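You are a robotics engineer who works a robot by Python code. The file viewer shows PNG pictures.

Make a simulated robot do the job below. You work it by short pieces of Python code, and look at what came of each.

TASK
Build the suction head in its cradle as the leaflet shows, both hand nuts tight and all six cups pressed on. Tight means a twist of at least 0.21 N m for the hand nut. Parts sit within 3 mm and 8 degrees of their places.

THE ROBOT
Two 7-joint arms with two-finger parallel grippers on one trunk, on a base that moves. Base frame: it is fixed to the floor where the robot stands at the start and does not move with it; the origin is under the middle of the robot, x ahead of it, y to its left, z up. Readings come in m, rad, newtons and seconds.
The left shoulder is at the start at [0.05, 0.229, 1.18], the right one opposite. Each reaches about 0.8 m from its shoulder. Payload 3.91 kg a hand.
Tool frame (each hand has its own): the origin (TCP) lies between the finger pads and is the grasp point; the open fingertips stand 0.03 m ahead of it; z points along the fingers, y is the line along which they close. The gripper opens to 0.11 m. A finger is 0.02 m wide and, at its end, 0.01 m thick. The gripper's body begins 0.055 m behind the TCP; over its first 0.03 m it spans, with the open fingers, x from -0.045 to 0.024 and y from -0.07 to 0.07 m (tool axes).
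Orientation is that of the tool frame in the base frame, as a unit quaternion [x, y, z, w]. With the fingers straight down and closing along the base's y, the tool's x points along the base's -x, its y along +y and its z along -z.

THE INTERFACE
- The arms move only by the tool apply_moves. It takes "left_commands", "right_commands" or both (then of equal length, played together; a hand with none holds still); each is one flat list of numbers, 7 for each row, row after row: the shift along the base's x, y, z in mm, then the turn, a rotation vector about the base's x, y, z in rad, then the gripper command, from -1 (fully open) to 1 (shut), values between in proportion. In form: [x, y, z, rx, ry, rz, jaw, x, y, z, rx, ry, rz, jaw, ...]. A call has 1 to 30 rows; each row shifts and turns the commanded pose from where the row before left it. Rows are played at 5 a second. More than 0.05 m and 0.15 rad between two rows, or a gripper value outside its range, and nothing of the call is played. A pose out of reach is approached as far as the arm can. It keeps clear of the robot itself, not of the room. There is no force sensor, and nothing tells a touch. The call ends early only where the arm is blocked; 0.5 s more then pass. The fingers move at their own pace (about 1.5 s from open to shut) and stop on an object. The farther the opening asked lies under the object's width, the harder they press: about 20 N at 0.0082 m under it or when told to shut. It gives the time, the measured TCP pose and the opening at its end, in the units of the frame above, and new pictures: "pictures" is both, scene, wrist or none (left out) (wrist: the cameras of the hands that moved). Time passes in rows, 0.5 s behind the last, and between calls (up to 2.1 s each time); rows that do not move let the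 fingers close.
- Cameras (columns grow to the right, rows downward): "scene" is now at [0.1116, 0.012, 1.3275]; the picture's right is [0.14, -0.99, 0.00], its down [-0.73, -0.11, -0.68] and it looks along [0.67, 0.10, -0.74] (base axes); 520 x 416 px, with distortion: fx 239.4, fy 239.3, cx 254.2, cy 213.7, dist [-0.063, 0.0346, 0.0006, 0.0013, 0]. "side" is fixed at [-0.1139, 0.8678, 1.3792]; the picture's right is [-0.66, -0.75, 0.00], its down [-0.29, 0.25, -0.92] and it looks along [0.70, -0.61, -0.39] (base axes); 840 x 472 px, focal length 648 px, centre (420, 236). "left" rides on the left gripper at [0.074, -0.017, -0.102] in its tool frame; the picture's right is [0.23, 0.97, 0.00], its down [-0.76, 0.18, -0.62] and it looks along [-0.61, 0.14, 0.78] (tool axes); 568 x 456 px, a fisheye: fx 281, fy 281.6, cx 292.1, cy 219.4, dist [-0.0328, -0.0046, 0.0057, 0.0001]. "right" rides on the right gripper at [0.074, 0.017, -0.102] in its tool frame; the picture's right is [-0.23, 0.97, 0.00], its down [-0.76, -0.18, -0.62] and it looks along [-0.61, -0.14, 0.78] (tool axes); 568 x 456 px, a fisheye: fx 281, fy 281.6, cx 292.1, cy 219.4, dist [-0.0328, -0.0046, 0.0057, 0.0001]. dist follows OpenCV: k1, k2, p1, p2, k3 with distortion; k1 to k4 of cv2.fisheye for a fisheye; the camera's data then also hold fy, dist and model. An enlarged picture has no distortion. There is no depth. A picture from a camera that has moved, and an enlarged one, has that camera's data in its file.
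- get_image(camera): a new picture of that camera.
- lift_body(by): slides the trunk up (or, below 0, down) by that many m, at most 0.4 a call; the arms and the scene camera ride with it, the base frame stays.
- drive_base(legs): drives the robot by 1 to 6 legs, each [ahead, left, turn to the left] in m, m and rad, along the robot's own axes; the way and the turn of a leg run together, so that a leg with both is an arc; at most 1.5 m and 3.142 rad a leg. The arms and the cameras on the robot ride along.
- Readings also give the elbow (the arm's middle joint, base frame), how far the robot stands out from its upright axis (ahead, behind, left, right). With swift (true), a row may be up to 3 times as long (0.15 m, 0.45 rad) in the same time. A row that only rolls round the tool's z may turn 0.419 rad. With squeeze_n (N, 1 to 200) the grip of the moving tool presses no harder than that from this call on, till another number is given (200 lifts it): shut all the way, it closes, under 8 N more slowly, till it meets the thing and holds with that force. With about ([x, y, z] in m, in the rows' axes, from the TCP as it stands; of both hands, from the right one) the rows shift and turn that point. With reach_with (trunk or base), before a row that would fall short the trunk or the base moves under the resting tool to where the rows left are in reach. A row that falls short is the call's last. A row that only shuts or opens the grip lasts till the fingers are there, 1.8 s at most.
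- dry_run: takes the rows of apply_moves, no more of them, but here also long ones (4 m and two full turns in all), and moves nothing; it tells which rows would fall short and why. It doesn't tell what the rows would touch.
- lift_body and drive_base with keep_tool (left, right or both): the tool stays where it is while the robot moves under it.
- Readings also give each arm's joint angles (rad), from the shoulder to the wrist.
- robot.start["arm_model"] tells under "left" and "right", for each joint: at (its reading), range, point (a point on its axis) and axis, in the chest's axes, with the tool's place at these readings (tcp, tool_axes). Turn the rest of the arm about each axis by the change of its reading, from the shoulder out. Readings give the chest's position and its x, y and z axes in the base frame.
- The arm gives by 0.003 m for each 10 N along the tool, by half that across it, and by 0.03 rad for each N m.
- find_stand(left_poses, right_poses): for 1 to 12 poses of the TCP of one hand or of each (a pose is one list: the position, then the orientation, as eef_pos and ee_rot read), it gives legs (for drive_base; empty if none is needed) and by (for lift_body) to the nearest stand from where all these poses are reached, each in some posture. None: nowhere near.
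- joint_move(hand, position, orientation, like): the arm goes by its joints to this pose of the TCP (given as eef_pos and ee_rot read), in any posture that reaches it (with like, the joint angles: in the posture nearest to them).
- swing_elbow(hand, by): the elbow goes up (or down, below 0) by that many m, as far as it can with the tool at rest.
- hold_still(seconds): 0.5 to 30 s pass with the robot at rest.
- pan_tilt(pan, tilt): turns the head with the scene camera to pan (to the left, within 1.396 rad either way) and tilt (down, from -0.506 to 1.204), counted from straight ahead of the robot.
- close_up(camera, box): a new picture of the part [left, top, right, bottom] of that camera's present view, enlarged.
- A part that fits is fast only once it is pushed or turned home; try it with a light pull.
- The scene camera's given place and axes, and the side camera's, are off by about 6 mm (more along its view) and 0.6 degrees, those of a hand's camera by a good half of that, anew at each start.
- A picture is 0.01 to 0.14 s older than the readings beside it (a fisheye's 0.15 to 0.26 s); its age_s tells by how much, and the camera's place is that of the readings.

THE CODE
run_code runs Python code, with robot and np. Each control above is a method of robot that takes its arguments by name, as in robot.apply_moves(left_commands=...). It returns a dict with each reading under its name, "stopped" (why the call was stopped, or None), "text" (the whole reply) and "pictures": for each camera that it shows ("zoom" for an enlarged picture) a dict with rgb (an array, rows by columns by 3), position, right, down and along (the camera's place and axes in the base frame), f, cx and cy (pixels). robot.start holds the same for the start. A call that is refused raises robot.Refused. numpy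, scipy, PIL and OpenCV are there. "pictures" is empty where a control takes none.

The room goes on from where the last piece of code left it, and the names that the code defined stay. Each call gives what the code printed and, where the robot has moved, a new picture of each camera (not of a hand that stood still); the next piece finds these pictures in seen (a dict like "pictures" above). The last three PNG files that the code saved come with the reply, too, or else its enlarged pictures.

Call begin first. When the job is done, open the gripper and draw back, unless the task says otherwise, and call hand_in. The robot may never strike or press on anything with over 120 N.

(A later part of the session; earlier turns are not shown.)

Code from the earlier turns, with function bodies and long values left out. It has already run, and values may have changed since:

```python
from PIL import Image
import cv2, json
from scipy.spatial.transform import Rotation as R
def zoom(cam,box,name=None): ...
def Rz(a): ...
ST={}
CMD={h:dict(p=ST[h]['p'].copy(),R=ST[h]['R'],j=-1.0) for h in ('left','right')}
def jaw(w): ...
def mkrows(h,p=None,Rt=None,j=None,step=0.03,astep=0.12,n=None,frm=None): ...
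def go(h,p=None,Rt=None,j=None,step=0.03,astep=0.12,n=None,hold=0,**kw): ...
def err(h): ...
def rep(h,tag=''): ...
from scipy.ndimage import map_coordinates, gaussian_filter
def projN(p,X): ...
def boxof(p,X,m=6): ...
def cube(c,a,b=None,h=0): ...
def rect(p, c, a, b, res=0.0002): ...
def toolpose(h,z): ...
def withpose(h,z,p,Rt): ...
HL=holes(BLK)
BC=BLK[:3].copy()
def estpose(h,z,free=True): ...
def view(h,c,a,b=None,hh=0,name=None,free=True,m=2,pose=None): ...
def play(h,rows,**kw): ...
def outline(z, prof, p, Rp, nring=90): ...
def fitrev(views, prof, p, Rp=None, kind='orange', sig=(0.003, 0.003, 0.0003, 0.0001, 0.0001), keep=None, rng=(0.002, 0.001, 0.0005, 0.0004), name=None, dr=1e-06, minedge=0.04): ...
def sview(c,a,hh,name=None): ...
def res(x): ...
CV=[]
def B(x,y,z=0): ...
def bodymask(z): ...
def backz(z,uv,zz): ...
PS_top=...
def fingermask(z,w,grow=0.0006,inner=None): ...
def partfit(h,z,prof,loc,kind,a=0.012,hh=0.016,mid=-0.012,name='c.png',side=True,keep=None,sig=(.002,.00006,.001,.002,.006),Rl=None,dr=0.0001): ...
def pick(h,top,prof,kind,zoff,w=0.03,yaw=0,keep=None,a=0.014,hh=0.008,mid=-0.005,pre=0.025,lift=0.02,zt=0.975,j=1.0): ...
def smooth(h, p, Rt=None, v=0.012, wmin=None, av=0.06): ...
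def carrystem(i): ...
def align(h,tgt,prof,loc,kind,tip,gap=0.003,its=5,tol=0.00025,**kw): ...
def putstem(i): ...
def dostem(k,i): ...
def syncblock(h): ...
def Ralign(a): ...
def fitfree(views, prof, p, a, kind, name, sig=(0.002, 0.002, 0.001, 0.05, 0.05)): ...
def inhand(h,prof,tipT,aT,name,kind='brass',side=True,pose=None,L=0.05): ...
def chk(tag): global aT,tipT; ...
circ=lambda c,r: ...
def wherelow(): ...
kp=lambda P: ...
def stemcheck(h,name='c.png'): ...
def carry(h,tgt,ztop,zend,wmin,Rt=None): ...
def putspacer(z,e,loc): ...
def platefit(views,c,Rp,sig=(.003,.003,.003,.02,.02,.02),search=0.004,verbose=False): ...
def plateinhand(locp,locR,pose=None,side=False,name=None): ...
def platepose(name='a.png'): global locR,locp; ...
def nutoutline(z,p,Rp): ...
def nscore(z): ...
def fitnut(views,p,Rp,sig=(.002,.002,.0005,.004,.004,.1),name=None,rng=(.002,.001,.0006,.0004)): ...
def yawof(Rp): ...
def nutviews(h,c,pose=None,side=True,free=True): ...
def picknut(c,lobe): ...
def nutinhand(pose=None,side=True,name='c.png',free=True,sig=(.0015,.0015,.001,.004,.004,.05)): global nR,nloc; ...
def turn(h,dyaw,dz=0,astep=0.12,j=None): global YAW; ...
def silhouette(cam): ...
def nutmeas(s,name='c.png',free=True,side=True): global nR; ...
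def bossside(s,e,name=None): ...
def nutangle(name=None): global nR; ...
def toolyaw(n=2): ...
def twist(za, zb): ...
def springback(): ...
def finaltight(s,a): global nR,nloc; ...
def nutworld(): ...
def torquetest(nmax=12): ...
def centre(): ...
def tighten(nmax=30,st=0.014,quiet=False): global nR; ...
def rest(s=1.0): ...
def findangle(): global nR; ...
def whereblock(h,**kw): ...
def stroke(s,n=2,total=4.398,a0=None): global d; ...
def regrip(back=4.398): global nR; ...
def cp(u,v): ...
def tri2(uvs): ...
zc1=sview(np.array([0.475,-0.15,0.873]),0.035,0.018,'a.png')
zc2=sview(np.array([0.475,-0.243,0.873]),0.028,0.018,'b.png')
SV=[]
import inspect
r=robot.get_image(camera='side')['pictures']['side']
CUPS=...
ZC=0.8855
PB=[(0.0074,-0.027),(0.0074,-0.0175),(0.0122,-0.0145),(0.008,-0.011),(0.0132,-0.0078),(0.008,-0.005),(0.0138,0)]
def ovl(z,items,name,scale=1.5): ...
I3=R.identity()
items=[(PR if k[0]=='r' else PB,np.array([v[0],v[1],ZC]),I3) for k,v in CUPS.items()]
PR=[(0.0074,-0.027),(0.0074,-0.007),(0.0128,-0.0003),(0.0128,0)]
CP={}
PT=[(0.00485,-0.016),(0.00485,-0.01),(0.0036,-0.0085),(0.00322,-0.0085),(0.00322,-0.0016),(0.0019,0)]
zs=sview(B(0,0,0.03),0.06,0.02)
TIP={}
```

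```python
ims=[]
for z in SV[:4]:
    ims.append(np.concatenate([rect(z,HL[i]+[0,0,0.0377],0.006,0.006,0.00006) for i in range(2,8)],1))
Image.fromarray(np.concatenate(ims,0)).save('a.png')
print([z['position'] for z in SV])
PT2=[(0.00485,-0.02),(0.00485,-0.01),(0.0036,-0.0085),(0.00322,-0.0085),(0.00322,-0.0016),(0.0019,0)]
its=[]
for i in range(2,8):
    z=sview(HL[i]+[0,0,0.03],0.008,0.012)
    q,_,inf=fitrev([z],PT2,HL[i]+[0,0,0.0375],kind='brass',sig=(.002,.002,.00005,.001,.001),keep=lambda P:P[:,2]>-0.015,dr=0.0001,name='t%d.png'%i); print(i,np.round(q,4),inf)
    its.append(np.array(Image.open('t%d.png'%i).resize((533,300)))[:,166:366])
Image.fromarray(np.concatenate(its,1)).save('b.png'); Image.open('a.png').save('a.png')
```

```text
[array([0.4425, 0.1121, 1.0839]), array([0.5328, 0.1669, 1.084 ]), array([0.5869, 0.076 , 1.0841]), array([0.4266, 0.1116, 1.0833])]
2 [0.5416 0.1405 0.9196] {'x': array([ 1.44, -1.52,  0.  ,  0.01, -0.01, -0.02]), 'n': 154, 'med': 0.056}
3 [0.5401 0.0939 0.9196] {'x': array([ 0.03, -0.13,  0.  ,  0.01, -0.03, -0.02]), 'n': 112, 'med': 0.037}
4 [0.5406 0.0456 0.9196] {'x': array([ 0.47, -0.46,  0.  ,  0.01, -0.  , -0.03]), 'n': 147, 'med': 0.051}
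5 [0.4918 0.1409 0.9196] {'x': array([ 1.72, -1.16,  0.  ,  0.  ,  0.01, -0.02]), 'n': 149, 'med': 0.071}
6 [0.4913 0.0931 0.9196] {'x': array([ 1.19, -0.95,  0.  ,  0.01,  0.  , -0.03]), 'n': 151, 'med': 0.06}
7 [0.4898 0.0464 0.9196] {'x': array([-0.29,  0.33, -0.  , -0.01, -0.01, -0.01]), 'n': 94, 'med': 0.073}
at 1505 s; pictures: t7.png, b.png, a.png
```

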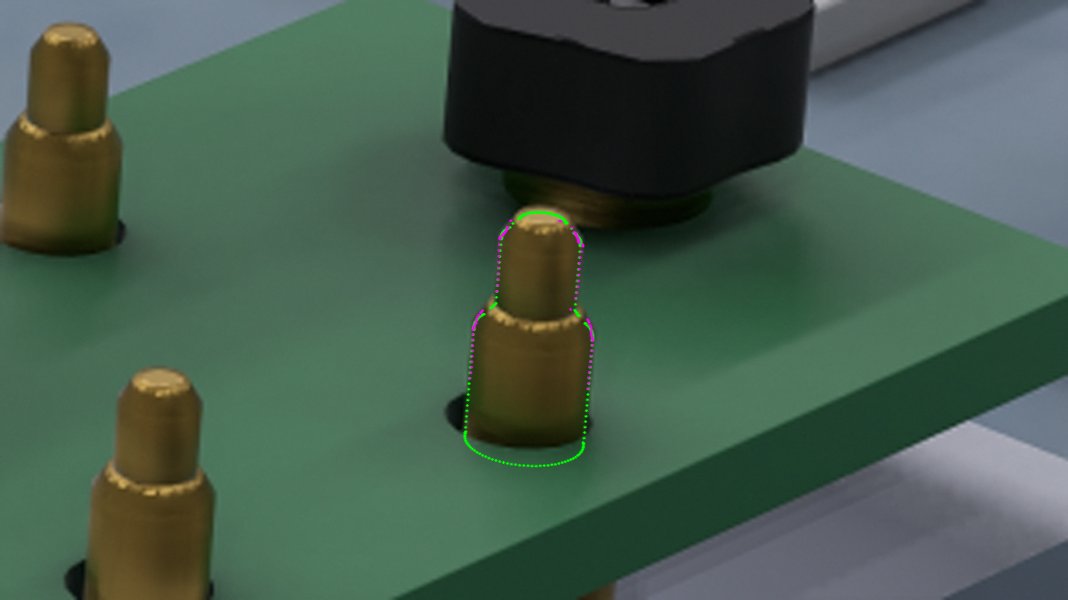

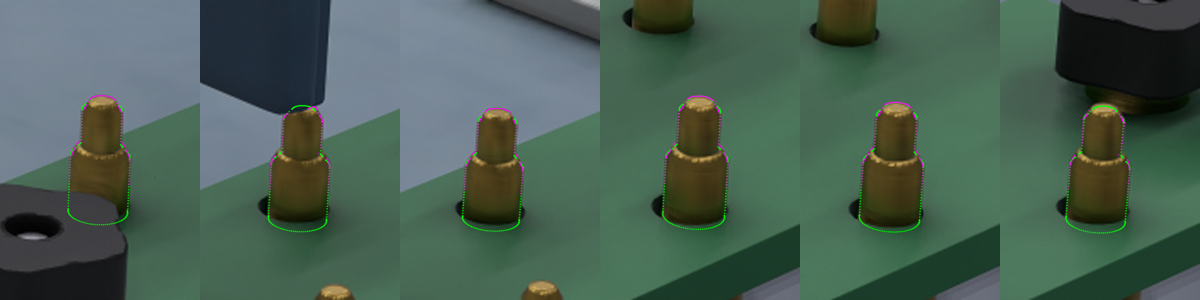

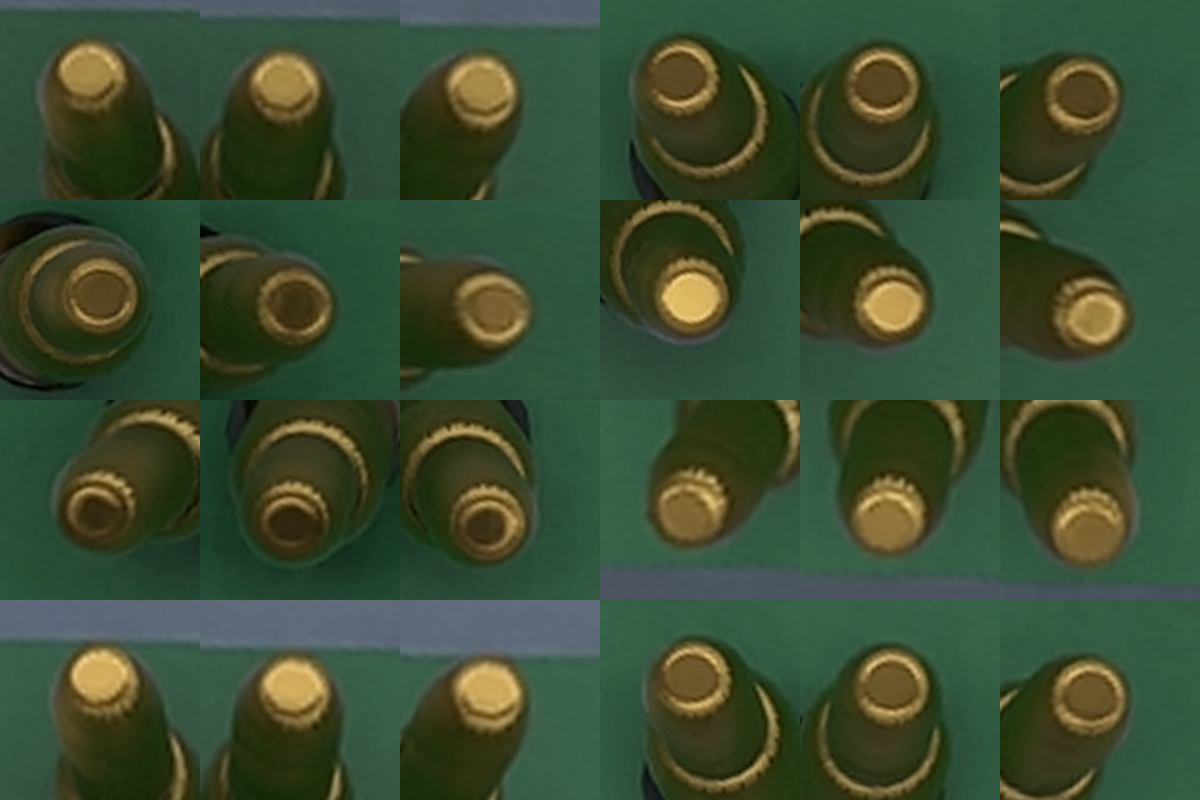

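```python
ZT=0.9202
TIP={}
for i in range(2,8):
    d=HL[i]-BC; q=BC+Rz(-0.009).apply(d)+np.array([0.776,0.631,0])*0.00015; q[2]=ZT; TIP[i]=q
BARE=[2,3,4,5,6,7]
def tipobs(z,c,a=0.0065,res=0.00008):
    H,W=z['rgb'].shape[:2]; u=projN(z,np.array([c+[s*a,t*a,0] for s in(-1,1) for t in(-1,1)]))
    if u.min()<0 or u[:,0].max()>W or u[:,1].max()>H: return None
    im=rect(z,c,a,a,res).astype(float); r,g,b=im[...,0],im[...,1],im[...,2]
    s=np.clip((r-b-38)/25,0,1)*(r<1.7*g)
    n=int(0.0033/res); yy,xx=np.mgrid[-n:n+1,-n:n+1]; rr=np.hypot(xx,yy)*res
    k1=np.clip((0.00215-rr)/res+.5,0,1); k2=np.clip((rr-0.0023)/res+.5,0,1)*np.clip((0.0032-rr)/res+.5,0,1); K=k1/k1.sum()-k2/k2.sum()
    f=gaussian_filter(cv2.filter2D(s,-1,K,borderType=cv2.BORDER_CONSTANT),1.5); f[:n]=0;f[-n:]=0;f[:,:n]=0;f[:,-n:]=0
    iy,ix=np.unravel_index(f.argmax(),f.shape)
    return np.array([c[0]+a-iy*res,c[1]+a-ix*res,c[2]]),f.max(),im.astype(np.uint8),(ix,iy)
for z in SV:
    o=[tipobs(z,TIP[i]) for i in BARE]
    print([ (tuple(float(v) for v in np.round((a[0]-TIP[i])[:2]*1000,2)),round(float(a[1]),2)) for a,i in zip(o,BARE) if a])
def wheretips(h,free=True,name=None,verbose=True):
    raw=robot.get_image(camera=h)['pictures'][h]; pose=estpose(h,raw,free); q=withpose(h,raw,*pose); w=ST[h]['w']
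    D=[];ims=[]
    for grp in([i for i in BARE if i in(2,3,4)],[i for i in BARE if i in (5,6,7)]):
        if not grp: continue
        X=np.concatenate([cube(TIP[i],0.008,0.008) for i in grp]); z=withpose(h,zoom(h,boxof(q,X,2)),*pose); m=(fingermask(z,w,0.001)>0)|bodymask(z)
        for i in grp:
            o=tipobs(z,TIP[i])
            if o is None: continue
            u=projN(z,np.array(circ(TIP[i],0.003))).astype(int)
            if m[u[:,1],u[:,0]].any() or o[1]<0.4: continue
            D.append((i,o[0]-TIP[i],o[1])); im=o[2].copy(); cv2.circle(im,tuple(int(v) for v in o[3]),27,(255,0,255),1); ims.append(im[:160,:160])
    if name and ims: Image.fromarray(np.concatenate(ims,1)).save(name)
    if not D: return withpose(h,raw,*pose),0
    if verbose: print('  tips',[(i,tuple(float(v) for v in np.round(d[:2]*1000,2)),round(float(s),2)) for i,d,s in D])
    d=np.median([x[1] for x in D],0) if len(D)>2 else np.mean([x[1] for x in D],0)
    return withpose(h,raw,pose[0]-d,pose[1]),len(D)
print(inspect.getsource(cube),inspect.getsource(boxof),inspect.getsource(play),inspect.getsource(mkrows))
z,n=wheretips('right',name='a.png'); print(n,z['tp'],CMD['right']['p'])
```

```text
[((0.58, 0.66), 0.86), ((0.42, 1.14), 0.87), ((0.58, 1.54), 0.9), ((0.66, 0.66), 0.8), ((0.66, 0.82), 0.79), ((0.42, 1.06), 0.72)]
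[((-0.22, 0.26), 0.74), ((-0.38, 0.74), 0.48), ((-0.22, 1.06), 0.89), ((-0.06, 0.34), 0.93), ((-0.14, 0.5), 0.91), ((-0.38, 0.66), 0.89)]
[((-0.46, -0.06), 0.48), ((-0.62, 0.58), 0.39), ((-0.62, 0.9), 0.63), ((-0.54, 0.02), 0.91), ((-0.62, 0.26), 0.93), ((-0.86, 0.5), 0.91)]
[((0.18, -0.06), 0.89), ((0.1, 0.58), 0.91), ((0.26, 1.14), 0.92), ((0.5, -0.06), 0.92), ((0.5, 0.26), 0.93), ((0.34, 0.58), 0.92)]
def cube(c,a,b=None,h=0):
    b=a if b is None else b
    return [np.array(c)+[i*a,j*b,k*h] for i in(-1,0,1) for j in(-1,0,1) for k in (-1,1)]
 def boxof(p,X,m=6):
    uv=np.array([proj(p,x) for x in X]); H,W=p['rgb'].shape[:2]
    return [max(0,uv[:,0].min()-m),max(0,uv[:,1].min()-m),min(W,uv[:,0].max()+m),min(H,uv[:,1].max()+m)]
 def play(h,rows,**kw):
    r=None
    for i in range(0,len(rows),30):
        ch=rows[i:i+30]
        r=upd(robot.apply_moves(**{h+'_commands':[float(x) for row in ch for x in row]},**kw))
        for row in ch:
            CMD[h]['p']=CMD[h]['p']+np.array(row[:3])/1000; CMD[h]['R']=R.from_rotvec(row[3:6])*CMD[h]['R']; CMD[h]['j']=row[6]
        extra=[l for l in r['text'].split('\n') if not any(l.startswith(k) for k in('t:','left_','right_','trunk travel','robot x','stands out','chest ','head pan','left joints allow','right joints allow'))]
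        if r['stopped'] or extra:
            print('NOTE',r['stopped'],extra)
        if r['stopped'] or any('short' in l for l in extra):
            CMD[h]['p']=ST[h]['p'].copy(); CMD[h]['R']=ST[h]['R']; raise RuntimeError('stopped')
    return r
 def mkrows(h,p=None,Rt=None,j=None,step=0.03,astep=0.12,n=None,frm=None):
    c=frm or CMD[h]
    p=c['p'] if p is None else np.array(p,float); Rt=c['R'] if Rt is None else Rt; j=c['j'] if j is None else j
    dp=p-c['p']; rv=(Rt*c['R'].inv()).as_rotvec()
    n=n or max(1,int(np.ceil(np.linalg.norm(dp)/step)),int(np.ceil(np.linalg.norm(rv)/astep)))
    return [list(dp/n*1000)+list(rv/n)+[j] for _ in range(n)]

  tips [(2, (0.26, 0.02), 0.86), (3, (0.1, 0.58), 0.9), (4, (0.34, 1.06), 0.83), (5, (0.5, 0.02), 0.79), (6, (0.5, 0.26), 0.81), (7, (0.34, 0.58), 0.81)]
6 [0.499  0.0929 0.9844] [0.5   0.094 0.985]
at 1505 s; pictures: a.png
```

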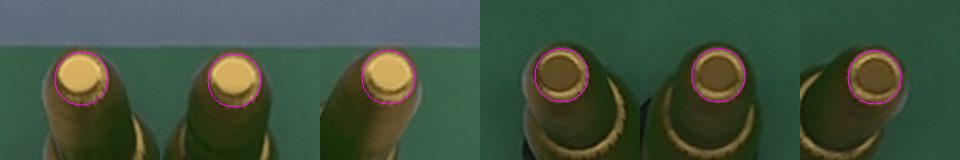

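```python
Dm=np.array([[tipobs(z,TIP[i])[0]-TIP[i] for i in BARE] for z in SV]); Dm-=Dm.mean(1,keepdims=True); Dm=Dm.mean(0)
for i,d in zip(BARE,Dm): TIP[i]=TIP[i]+d
print({i:np.round(TIP[i],4) for i in TIP})
h='right'
pick(h,CP['r1'],PR,'red',0.020,w=0.038,a=0.018,hh=0.016,mid=-0.012,pre=0.022,lift=0.004,zt=1.0)
z=view(h,CP['r1']+[0,0,-0.008],0.02,0.025,0.018,name='b.png')
rep(h)
```

```text
{2: array([0.5407, 0.1415, 0.9202]), 3: array([0.5401, 0.0941, 0.9202]), 4: array([0.5398, 0.0465, 0.9202]), 5: array([0.4908, 0.142 , 0.9202]), 6: array([0.4903, 0.0943, 0.9202]), 7: array([0.4897, 0.0465, 0.9202])}
pre [  1.49  -0.6  -41.61] {'x': array([ 1.  , -0.54, -0.01, -0.  , -0.  ,  0.02]), 'n': 171, 'med': 0.036}
width 0.0246
width 0.0246
 right p [ 0.5029 -0.2445  0.9089] dp [-3.3  0.7 -0.4] dr [-0. -2. -4.] w 0.0246 q7 -2.758 t 1515.3
at 1515 s; pictures: scene, right, side, a.png, b.png
```

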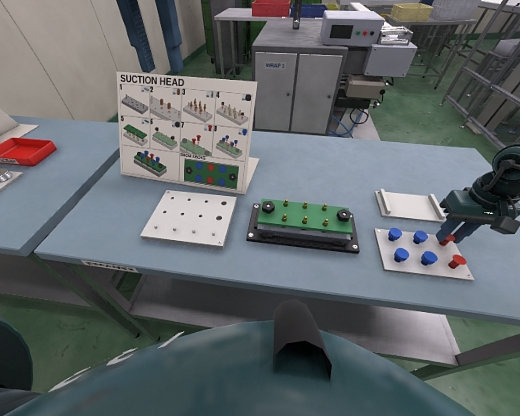

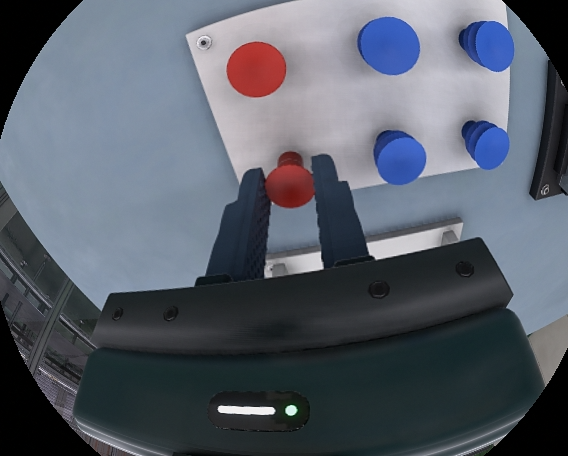

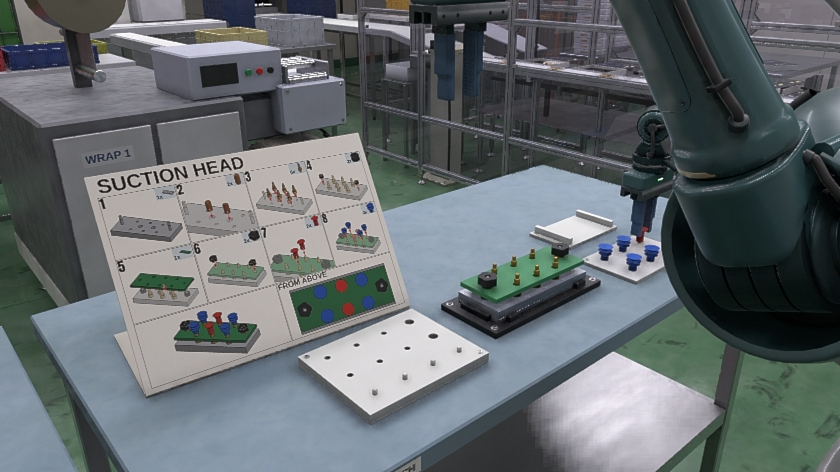

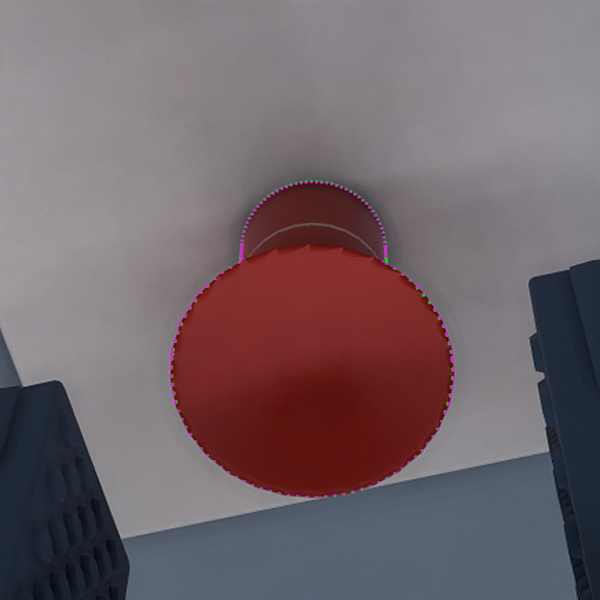

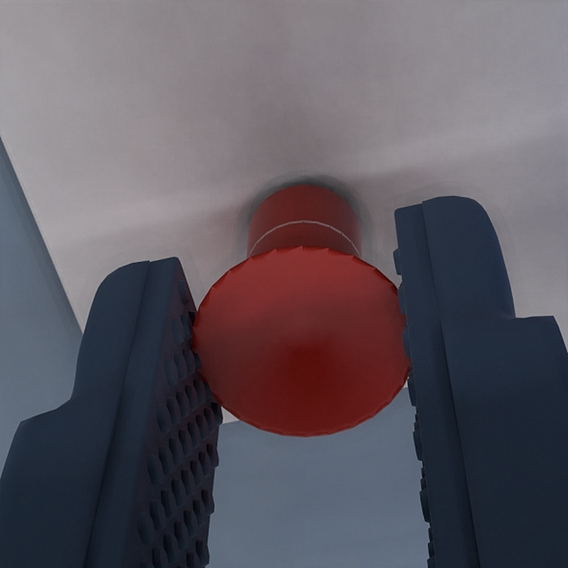

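```python
for k in range(2):
    go(h,CMD[h]['p']+[0,0,0.008],step=0.002); rest(0.9); rep(h)
raw=robot.get_image(camera=h)['pictures'][h]; z=withpose(h,raw,*estpose(h,raw,False))
SIGC=(.002,.00006,.001,.02,.04)
pp,RR,loc,inf=partfit(h,z,PR,[0,0,0.020],'red',a=0.018,hh=0.018,mid=-0.012,name='a.png',sig=SIGC)
print(np.round(loc*1000,2),np.round(RR.as_rotvec()*1000,1),inf)
```

```text
right p [ 0.5041 -0.2448  0.9166] dp [-2.1  0.4 -0.7] dr [-0. -2. -4.] w 0.0246 q7 -2.758 t 1517.4
 right p [ 0.5041 -0.2458  0.9248] dp [-2.1 -0.6 -0.5] dr [-0. -2. -4.] w 0.0241 q7 -2.758 t 1519.7
[-0.13  0.01 19.82] [-5.6  1.7 -4.7] {'x': array([ 0.13,  0.01,  0.18, -6.6 ,  2.82, -0.06]), 'n': 219, 'med': 0.046}
at 1520 s; pictures: scene, right, side, a.png
```

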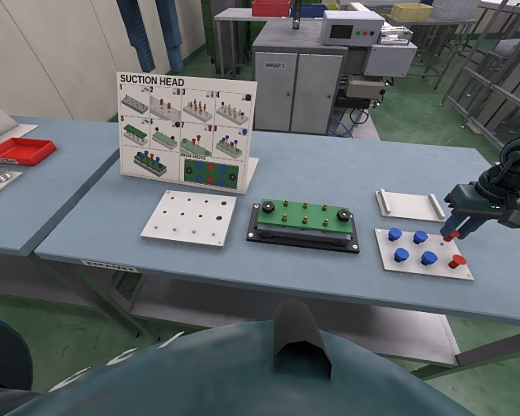

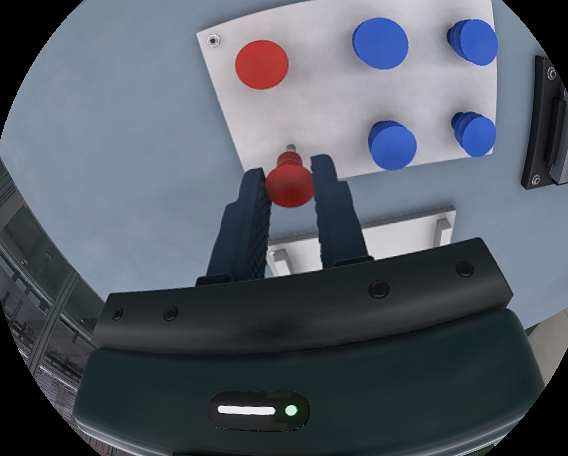

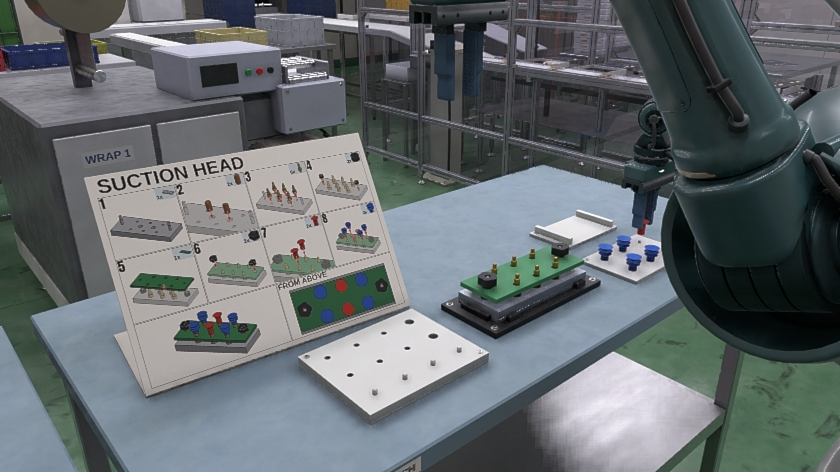

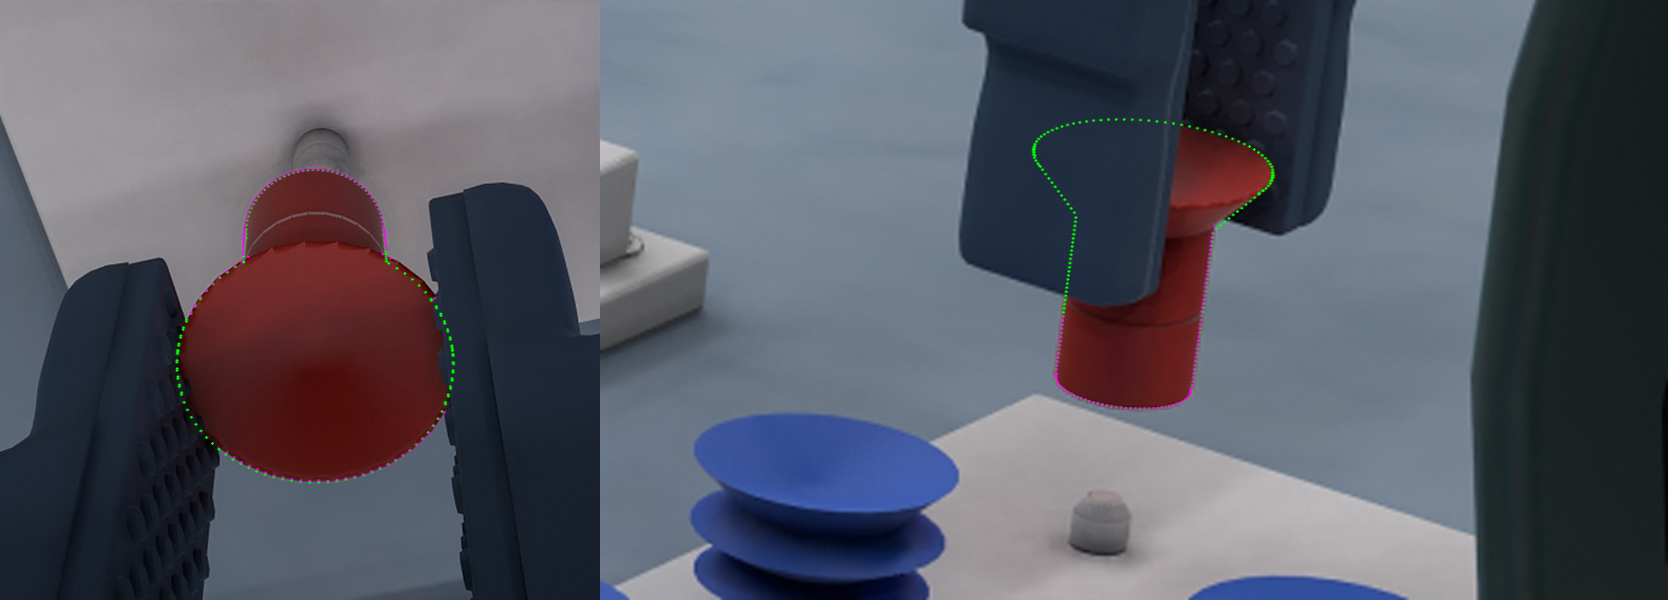

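```python
where=lambda h,free=True:wheretips(h,free)
def aligncup(h,i,prof,loc,kind,gap=0.003,its=5,tol=0.0003):
    for it in range(its):
        z,n=wheretips(h,free=False); pp,RR,loc,inf=partfit(h,z,prof,loc,kind,a=0.018,hh=0.021,mid=-0.015,name='a.png',sig=SIGC); bot=pp+RR.apply([0,0,-0.027]); e=bot-TIP[i]
        print(n,'e',np.round(e*1000,2),'loc',np.round(loc*1000,2),'tilt',np.round(RR.as_rotvec()*1000,1),inf['n'],inf['med'])
        assert inf['n']>60 and np.linalg.norm(e[:2])<0.006
        if np.linalg.norm(e[:2])<tol and abs(e[2]-gap)<0.0015: break
        if it<its-1:
            d=np.array([e[0],e[1],e[2]-gap]); d=np.where(np.abs(d)<0.0007,d*0.5,d)
            go(h,CMD[h]['p']-d); rest(1.0)
    return z,e,loc,RR
carry(h,TIP[3],0.995,ZT+0.006+0.027+loc[2],0.02); rep(h)
z,e,loc,RR=aligncup(h,3,PR,loc,'red')
rep(h)
```

```text
right p [0.5397 0.0944 0.9732] dp [-0.4  0.3  0.2] dr [ 2. -2. -2.] w 0.0241 q7 -2.175 t 1531.8
  tips [(2, (-0.46, 1.62), 0.87), (4, (-0.38, 1.62), 0.89), (5, (-0.38, 1.62), 0.75), (6, (-0.38, 1.54), 0.81), (7, (-0.3, 1.46), 0.8)]
5 e [ 0.47 -1.06  4.75] loc [-0.72 -0.   20.87] tilt [-10.2  10.3  -3.6] 221 0.037
  tips [(2, (0.18, 1.14), 0.86), (4, (0.26, 0.9), 0.89), (5, (0.18, 1.06), 0.82), (6, (0.18, 0.9), 0.89), (7, (0.26, 0.9), 0.86)]
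5 e [0.28 0.67 3.51] loc [-0.56 -0.   20.91] tilt [-12.6   3.2  -3.4] 218 0.045
  tips [(2, (0.18, 1.06), 0.86), (4, (0.26, 0.9), 0.87), (5, (0.18, 1.06), 0.79), (6, (0.18, 0.9), 0.85), (7, (0.26, 0.82), 0.83)]
5 e [0.3  0.61 3.49] loc [-0.57 -0.   20.93] tilt [-12.6   2.9  -3.5] 216 0.039
  tips [(2, (0.1, 0.9), 0.87), (4, (0.18, 0.82), 0.89), (5, (0.1, 0.82), 0.77), (6, (0.18, 0.74), 0.84), (7, (0.26, 0.74), 0.8)]
5 e [-0.64 -0.57  3.34] loc [-0.62 -0.   20.75] tilt [-10.6   9.7  -3.5] 214 0.04
  tips [(2, (-0.7, 1.54), 0.86), (4, (-0.54, 1.78), 0.86), (5, (-0.46, 1.46), 0.83), (6, (-0.46, 1.54), 0.9), (7, (-0.38, 1.7), 0.87)]
5 e [ 0.3  -0.33  3.35] loc [-0.36  0.01 20.33] tilt [-8.5  5.3 -3.1] 209 0.043
 right p [0.5392 0.0949 0.9709] dp [-0.7  0.1  0.3] dr [ 2. -2. -2.] w 0.0241 q7 -2.175 t 1537.6
at 1538 s; pictures: scene, right, side, a.png
```

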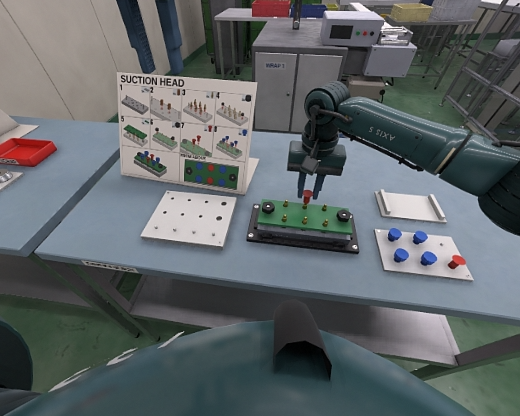

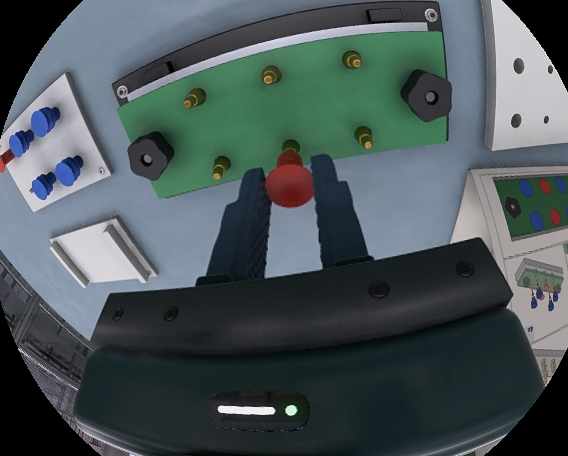

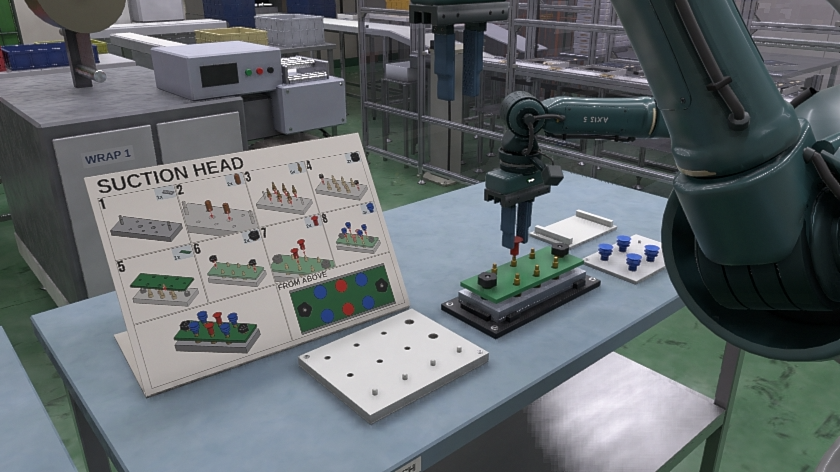

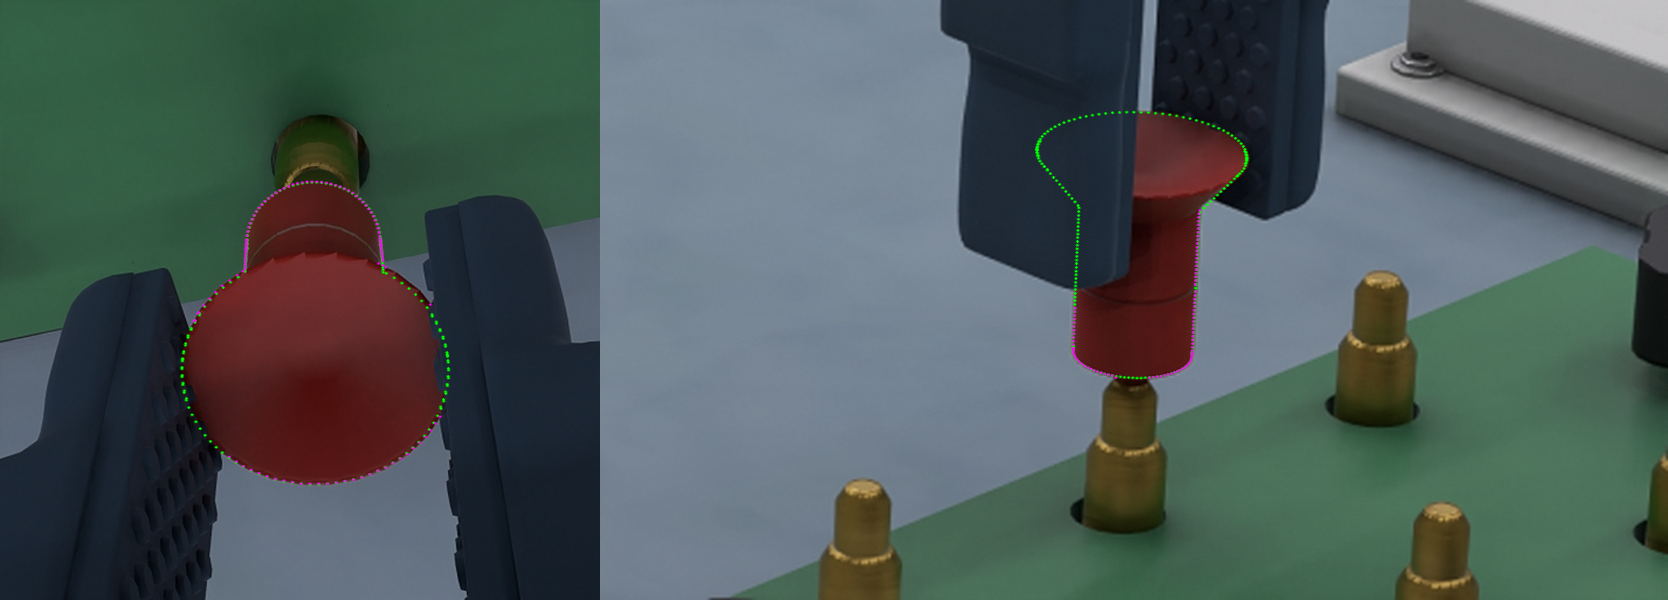

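```python
def cupside(i,prof,kind,zb,name='b.png',mask=True):
    top=np.array([TIP[i][0],TIP[i][1],ZT+zb+0.027]); zs=sview(TIP[i]+[0,0,0.006],0.02,0.024)
    if mask:
        s=ST['right']; zs.update(tp=s['p']-[0,0.001,0],tR=s['R']); zs['mask']=fingermask(zs,s['w'],0.0015)
    pp,RR,inf=fitrev([zs],prof,top,kind=kind,sig=(.0002,.0002,.003,.03,.03),dr=0.0001,name=name,rng=(0.003,0.002,0.001,0.0005,0.0004))
    bot=pp+RR.apply([0,0,-0.027]); return (bot-TIP[i]),RR,inf
def push(h,i,prof,kind,dzs,zb,stop=4.5):
    for dz in dzs:
        go(h,CMD[h]['p']-[0,0,dz],step=0.0015); rest(0.9)
        e,RR,inf=cupside(i,prof,kind,zb-dz*0.6); zb=e[2]; er=err(h)
        print(' cmd z',round(CMD[h]['p'][2],4),'cup bottom',np.round(e*1000,2),'tilt',np.round(RR.as_rotvec()[:2]*1000),'lag',np.round(er[0],1),np.round(er[1]),'w',ST[h]['w'],inf['n'],inf['med'])
        if er[0][2]>stop or np.linalg.norm(RR.as_rotvec())>0.08: print(' stop'); break
    return zb
e,RR,inf=cupside(3,PR,'red',0.0033); print(np.round(e*1000,2),inf,CMD[h]['p'])
zb=push(h,3,PR,'red',[0.003,0.002,0.002,0.002],e[2],stop=2.5)
```

```text
[ 0.08 -0.17  3.51] {'x': array([ 0.1 ,  0.08,  0.21, -9.2 ,  0.69, -0.08]), 'n': 90, 'med': 0.025} [0.5399 0.0948 0.9706]
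 cmd z 0.9676 cup bottom [ 0.09 -0.28 -0.7 ] tilt [-14.   0.] lag [ 0.2  0.  -1.2] [ 2. -2. -2.] w 0.0241 95 0.027
 cmd z 0.9656 cup bottom [ 0.14 -0.31 -1.97] tilt [-15.  -1.] lag [0.2 0.2 0.7] [-0. -2. -4.] w 0.0241 100 0.03
 cmd z 0.9636 cup bottom [ 0.13 -0.28 -3.17] tilt [-14.  -1.] lag [-0.3 -0.2  0.6] [-0. -2. -4.] w 0.0241 98 0.031
 cmd z 0.9616 cup bottom [ 0.14 -0.27 -3.71] tilt [-13.  -1.] lag [ 0.4 -0.4  2. ] [-0. -4. -4.] w 0.0241 98 0.03
at 1544 s; pictures: scene, right, side, b.png
```

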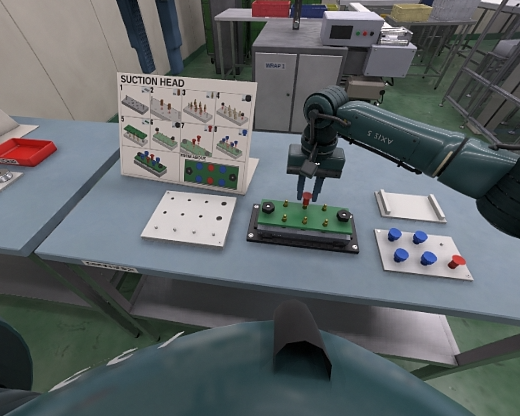

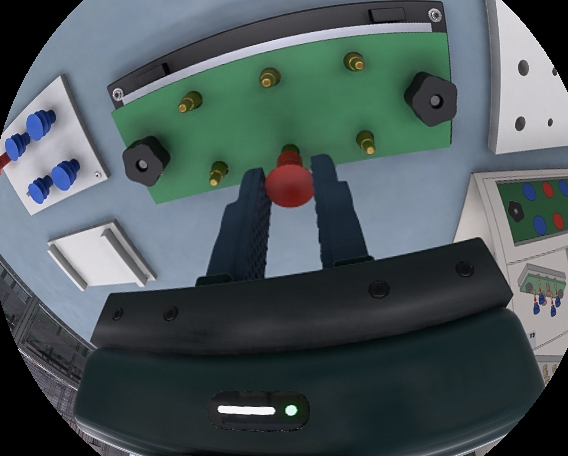

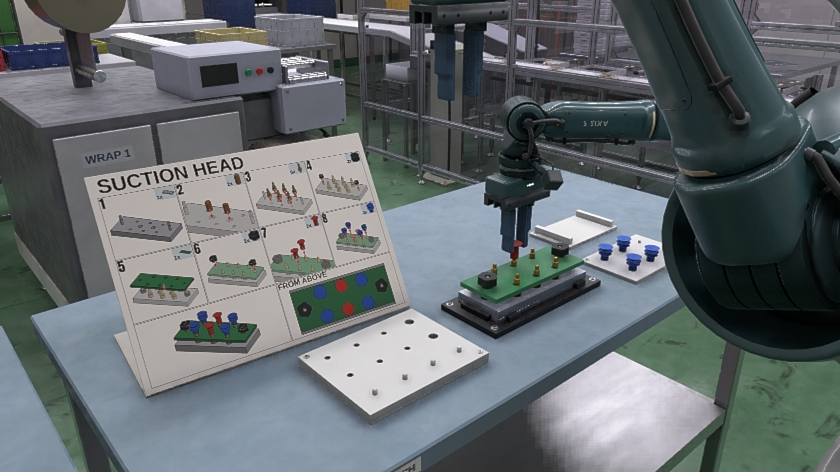

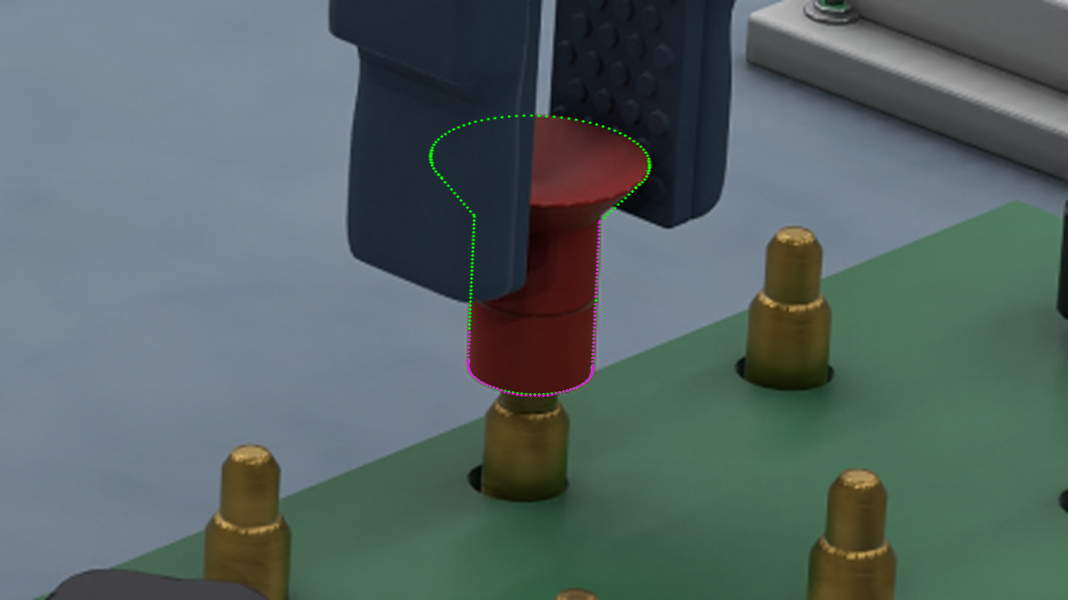

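```python
zb=push(h,3,PR,'red',[0.002]*4,zb,stop=5.5)
```

```text
cmd z 0.9596 cup bottom [ 0.2  -0.34 -4.75] tilt [-15.  -4.] lag [-0.3 -0.5  1.4] [-0. -4. -4.] w 0.0241 90 0.034
 cmd z 0.9576 cup bottom [ 0.2  -0.31 -5.77] tilt [-15.  -3.] lag [-0.2 -0.3  4.4] [-0. -4. -4.] w 0.0241 98 0.032
 cmd z 0.9556 cup bottom [ 0.24 -0.34 -8.66] tilt [-17.  -5.] lag [ 0.2 -0.2  3.5] [-0. -4. -4.] w 0.0241 98 0.044
 cmd z 0.9536 cup bottom [ 0.34 -0.32 -8.92] tilt [-16.  -7.] lag [ 0.2 -0.1  5.2] [-0. -6. -4.] w 0.0241 98 0.047
at 1550 s; pictures: scene, right, side, b.png
```

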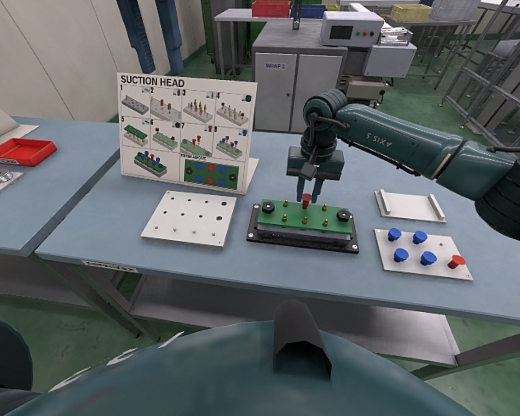

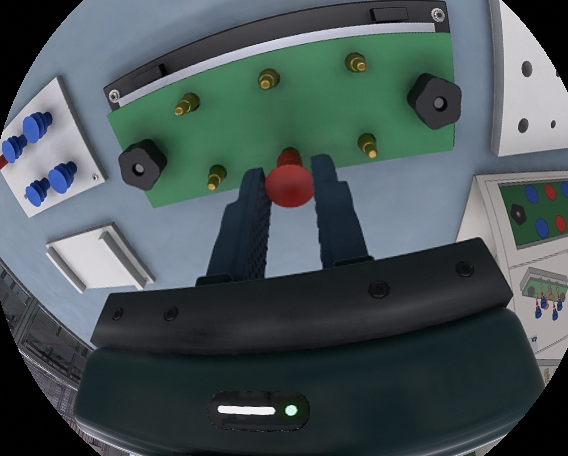

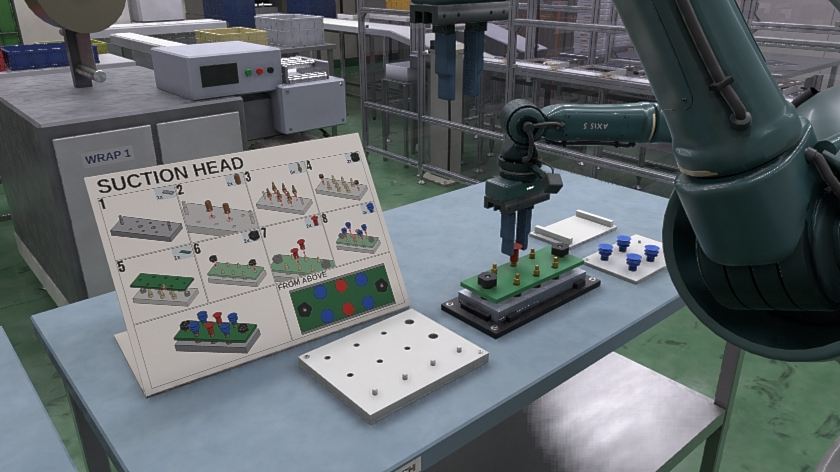

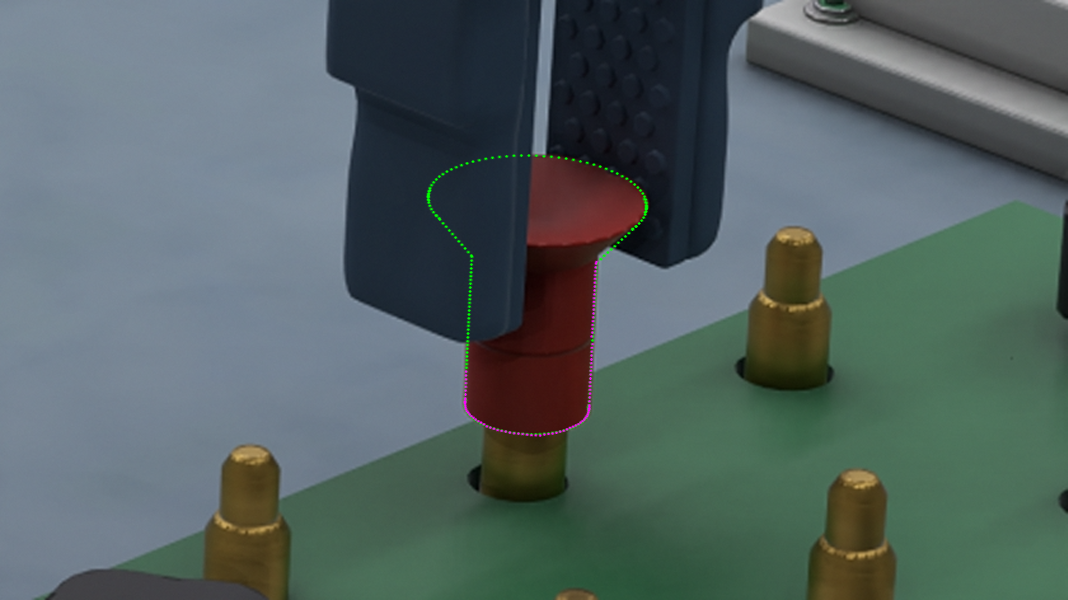

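```python
zb=push(h,3,PR,'red',[0.002],zb,stop=9)
zseat=ST[h]['p'][2]
zb=push(h,3,PR,'red',[-0.004],zb-0.0024,stop=9)
def pulltest(h,i,prof,kind,zb,lag=0.0015):
    zs_=np.mean([ST[h]['p'][2],toolpose(h,robot.get_image(camera=h)['pictures'][h])[0][2]])
    go(h,[CMD[h]['p'][0],CMD[h]['p'][1],zs_+lag],step=0.0015); rest(1.0)
    e,RR,inf=cupside(i,prof,kind,zb); er=err(h)
    print(' pull: cmd z',round(CMD[h]['p'][2],4),'cup bottom',np.round(e*1000,2),'lag',np.round(er[0],1)); return e[2]
zb=pulltest(h,3,PR,'red',zb,0.002)
```

```text
cmd z 0.9516 cup bottom [ 0.4  -0.28 -9.05] tilt [-15.  -9.] lag [0.2 0.  7.1] [-0. -6. -4.] w 0.0241 98 0.046
 cmd z 0.9556 cup bottom [ 0.4  -0.25 -9.03] tilt [-14.  -9.] lag [0.3 0.  3.1] [-0. -4. -4.] w 0.0241 98 0.045
 pull: cmd z 0.9602 cup bottom [ 0.35 -0.27 -8.8 ] lag [ 0.4 -0.1 -1.3]
at 1555 s; pictures: scene, side, b.png
```

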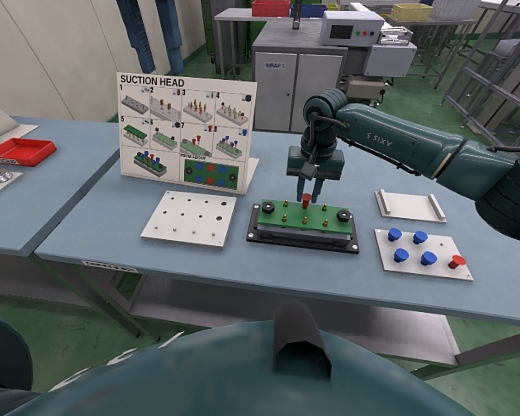

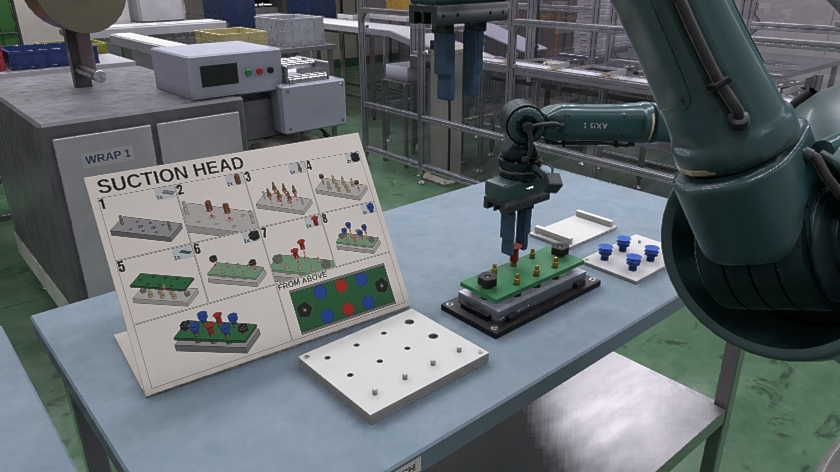

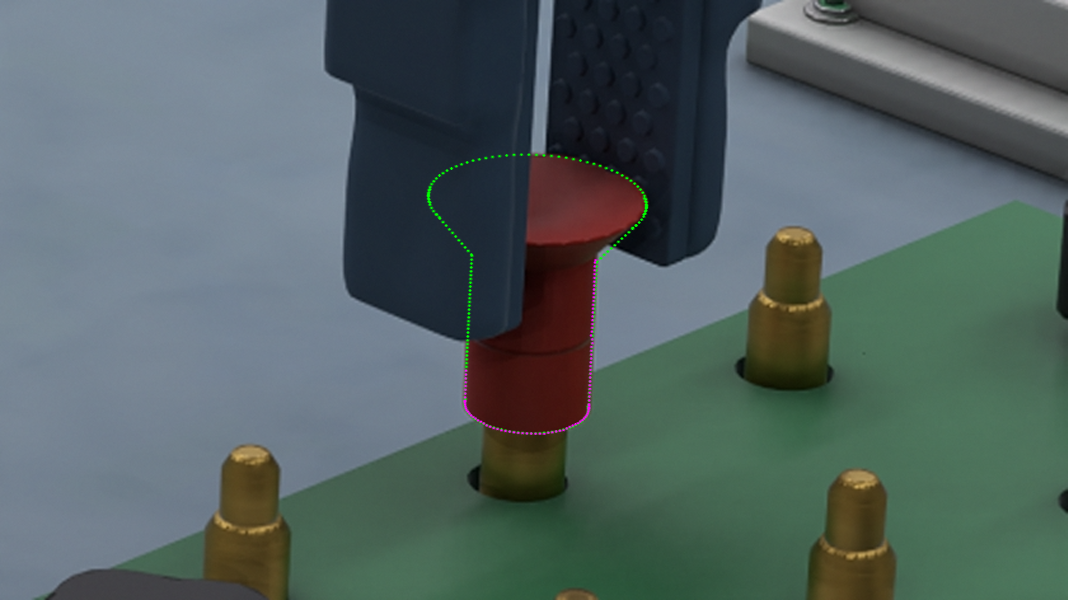

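```python
def finishcup(h,i,prof,kind,zb,zseat):
    go(h,[CMD[h]['p'][0],CMD[h]['p'][1],zseat-0.0055],step=0.002); rest(0.8); print(' repress lag',np.round(err(h)[0],1))
    go(h,[CMD[h]['p'][0],CMD[h]['p'][1],zseat-0.0007],step=0.002); rest(0.6); print(' unloaded lag',np.round(err(h)[0],1))
    go(h,j=jaw(0.036)); rest(0.7); print(' w',ST[h]['w']); assert ST[h]['w']>0.033
    go(h,CMD[h]['p']+[0,0,0.018],step=0.005); go(h,[CMD[h]['p'][0],CMD[h]['p'][1],1.0],step=0.015); rest(0.9)
    e,RR,inf=cupside(i,prof,kind,zb,name='c.png',mask=False); print(' free: bottom',np.round(e*1000,2),'tilt',np.round(RR.as_rotvec()[:2]*1000),inf['n'],inf['med'])
    if i in BARE: BARE.remove(i)
finishcup(h,3,PR,'red',zb,zseat)
def getcup(h,k):
    prof,kind=(PR,'red') if k[0]=='r' else (PB,'blue')
    pick(h,CP[k],prof,kind,0.020,w=0.040,a=0.018,hh=0.016,mid=-0.012,pre=0.022,lift=0.004,zt=1.0)
    assert 0.022<ST[h]['w']<0.029
    go(h,CMD[h]['p']+[0,0,0.016],step=0.002); rest(0.9); rep(h)
    raw=robot.get_image(camera=h)['pictures'][h]; z=withpose(h,raw,*estpose(h,raw,False))
    pp,RR,loc,inf=partfit(h,z,prof,[0,0,0.020],kind,a=0.018,hh=0.018,mid=-0.012,name='b.png',sig=SIGC,side=(k!='r2'))
    print('in hand',np.round(loc*1000,2),np.round(RR.as_rotvec()*1000,1),inf); return loc
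loc=getcup(h,'r2')
```

```text
repress lag [0.1 0.  5.7]
 unloaded lag [0.4 0.  0.9]
 w 0.0359
 free: bottom [ 0.14  0.06 -8.64] tilt [-4.  2.] 215 0.042
pre [  0.5   -0.53 -42.06] {'x': array([ 0.59, -0.85,  0.03, -0.  , -0.  ,  0.12]), 'n': 173, 'med': 0.037}
width 0.0246
width 0.0246
 right p [ 0.4455 -0.2465  0.924 ] dp [ 0.3 -1.5 -1.2] dr [ 2. -2. -4.] w 0.0246 q7 -2.658 t 1575.3
in hand [-0.04  0.02 20.02] [11.5  5.4 -4. ] {'x': array([ 0.04,  0.02, -0.02,  9.23,  6.97,  0.05]), 'n': 126, 'med': 0.02}
at 1575 s; pictures: scene, right, side, c.png, a.png, b.png
```

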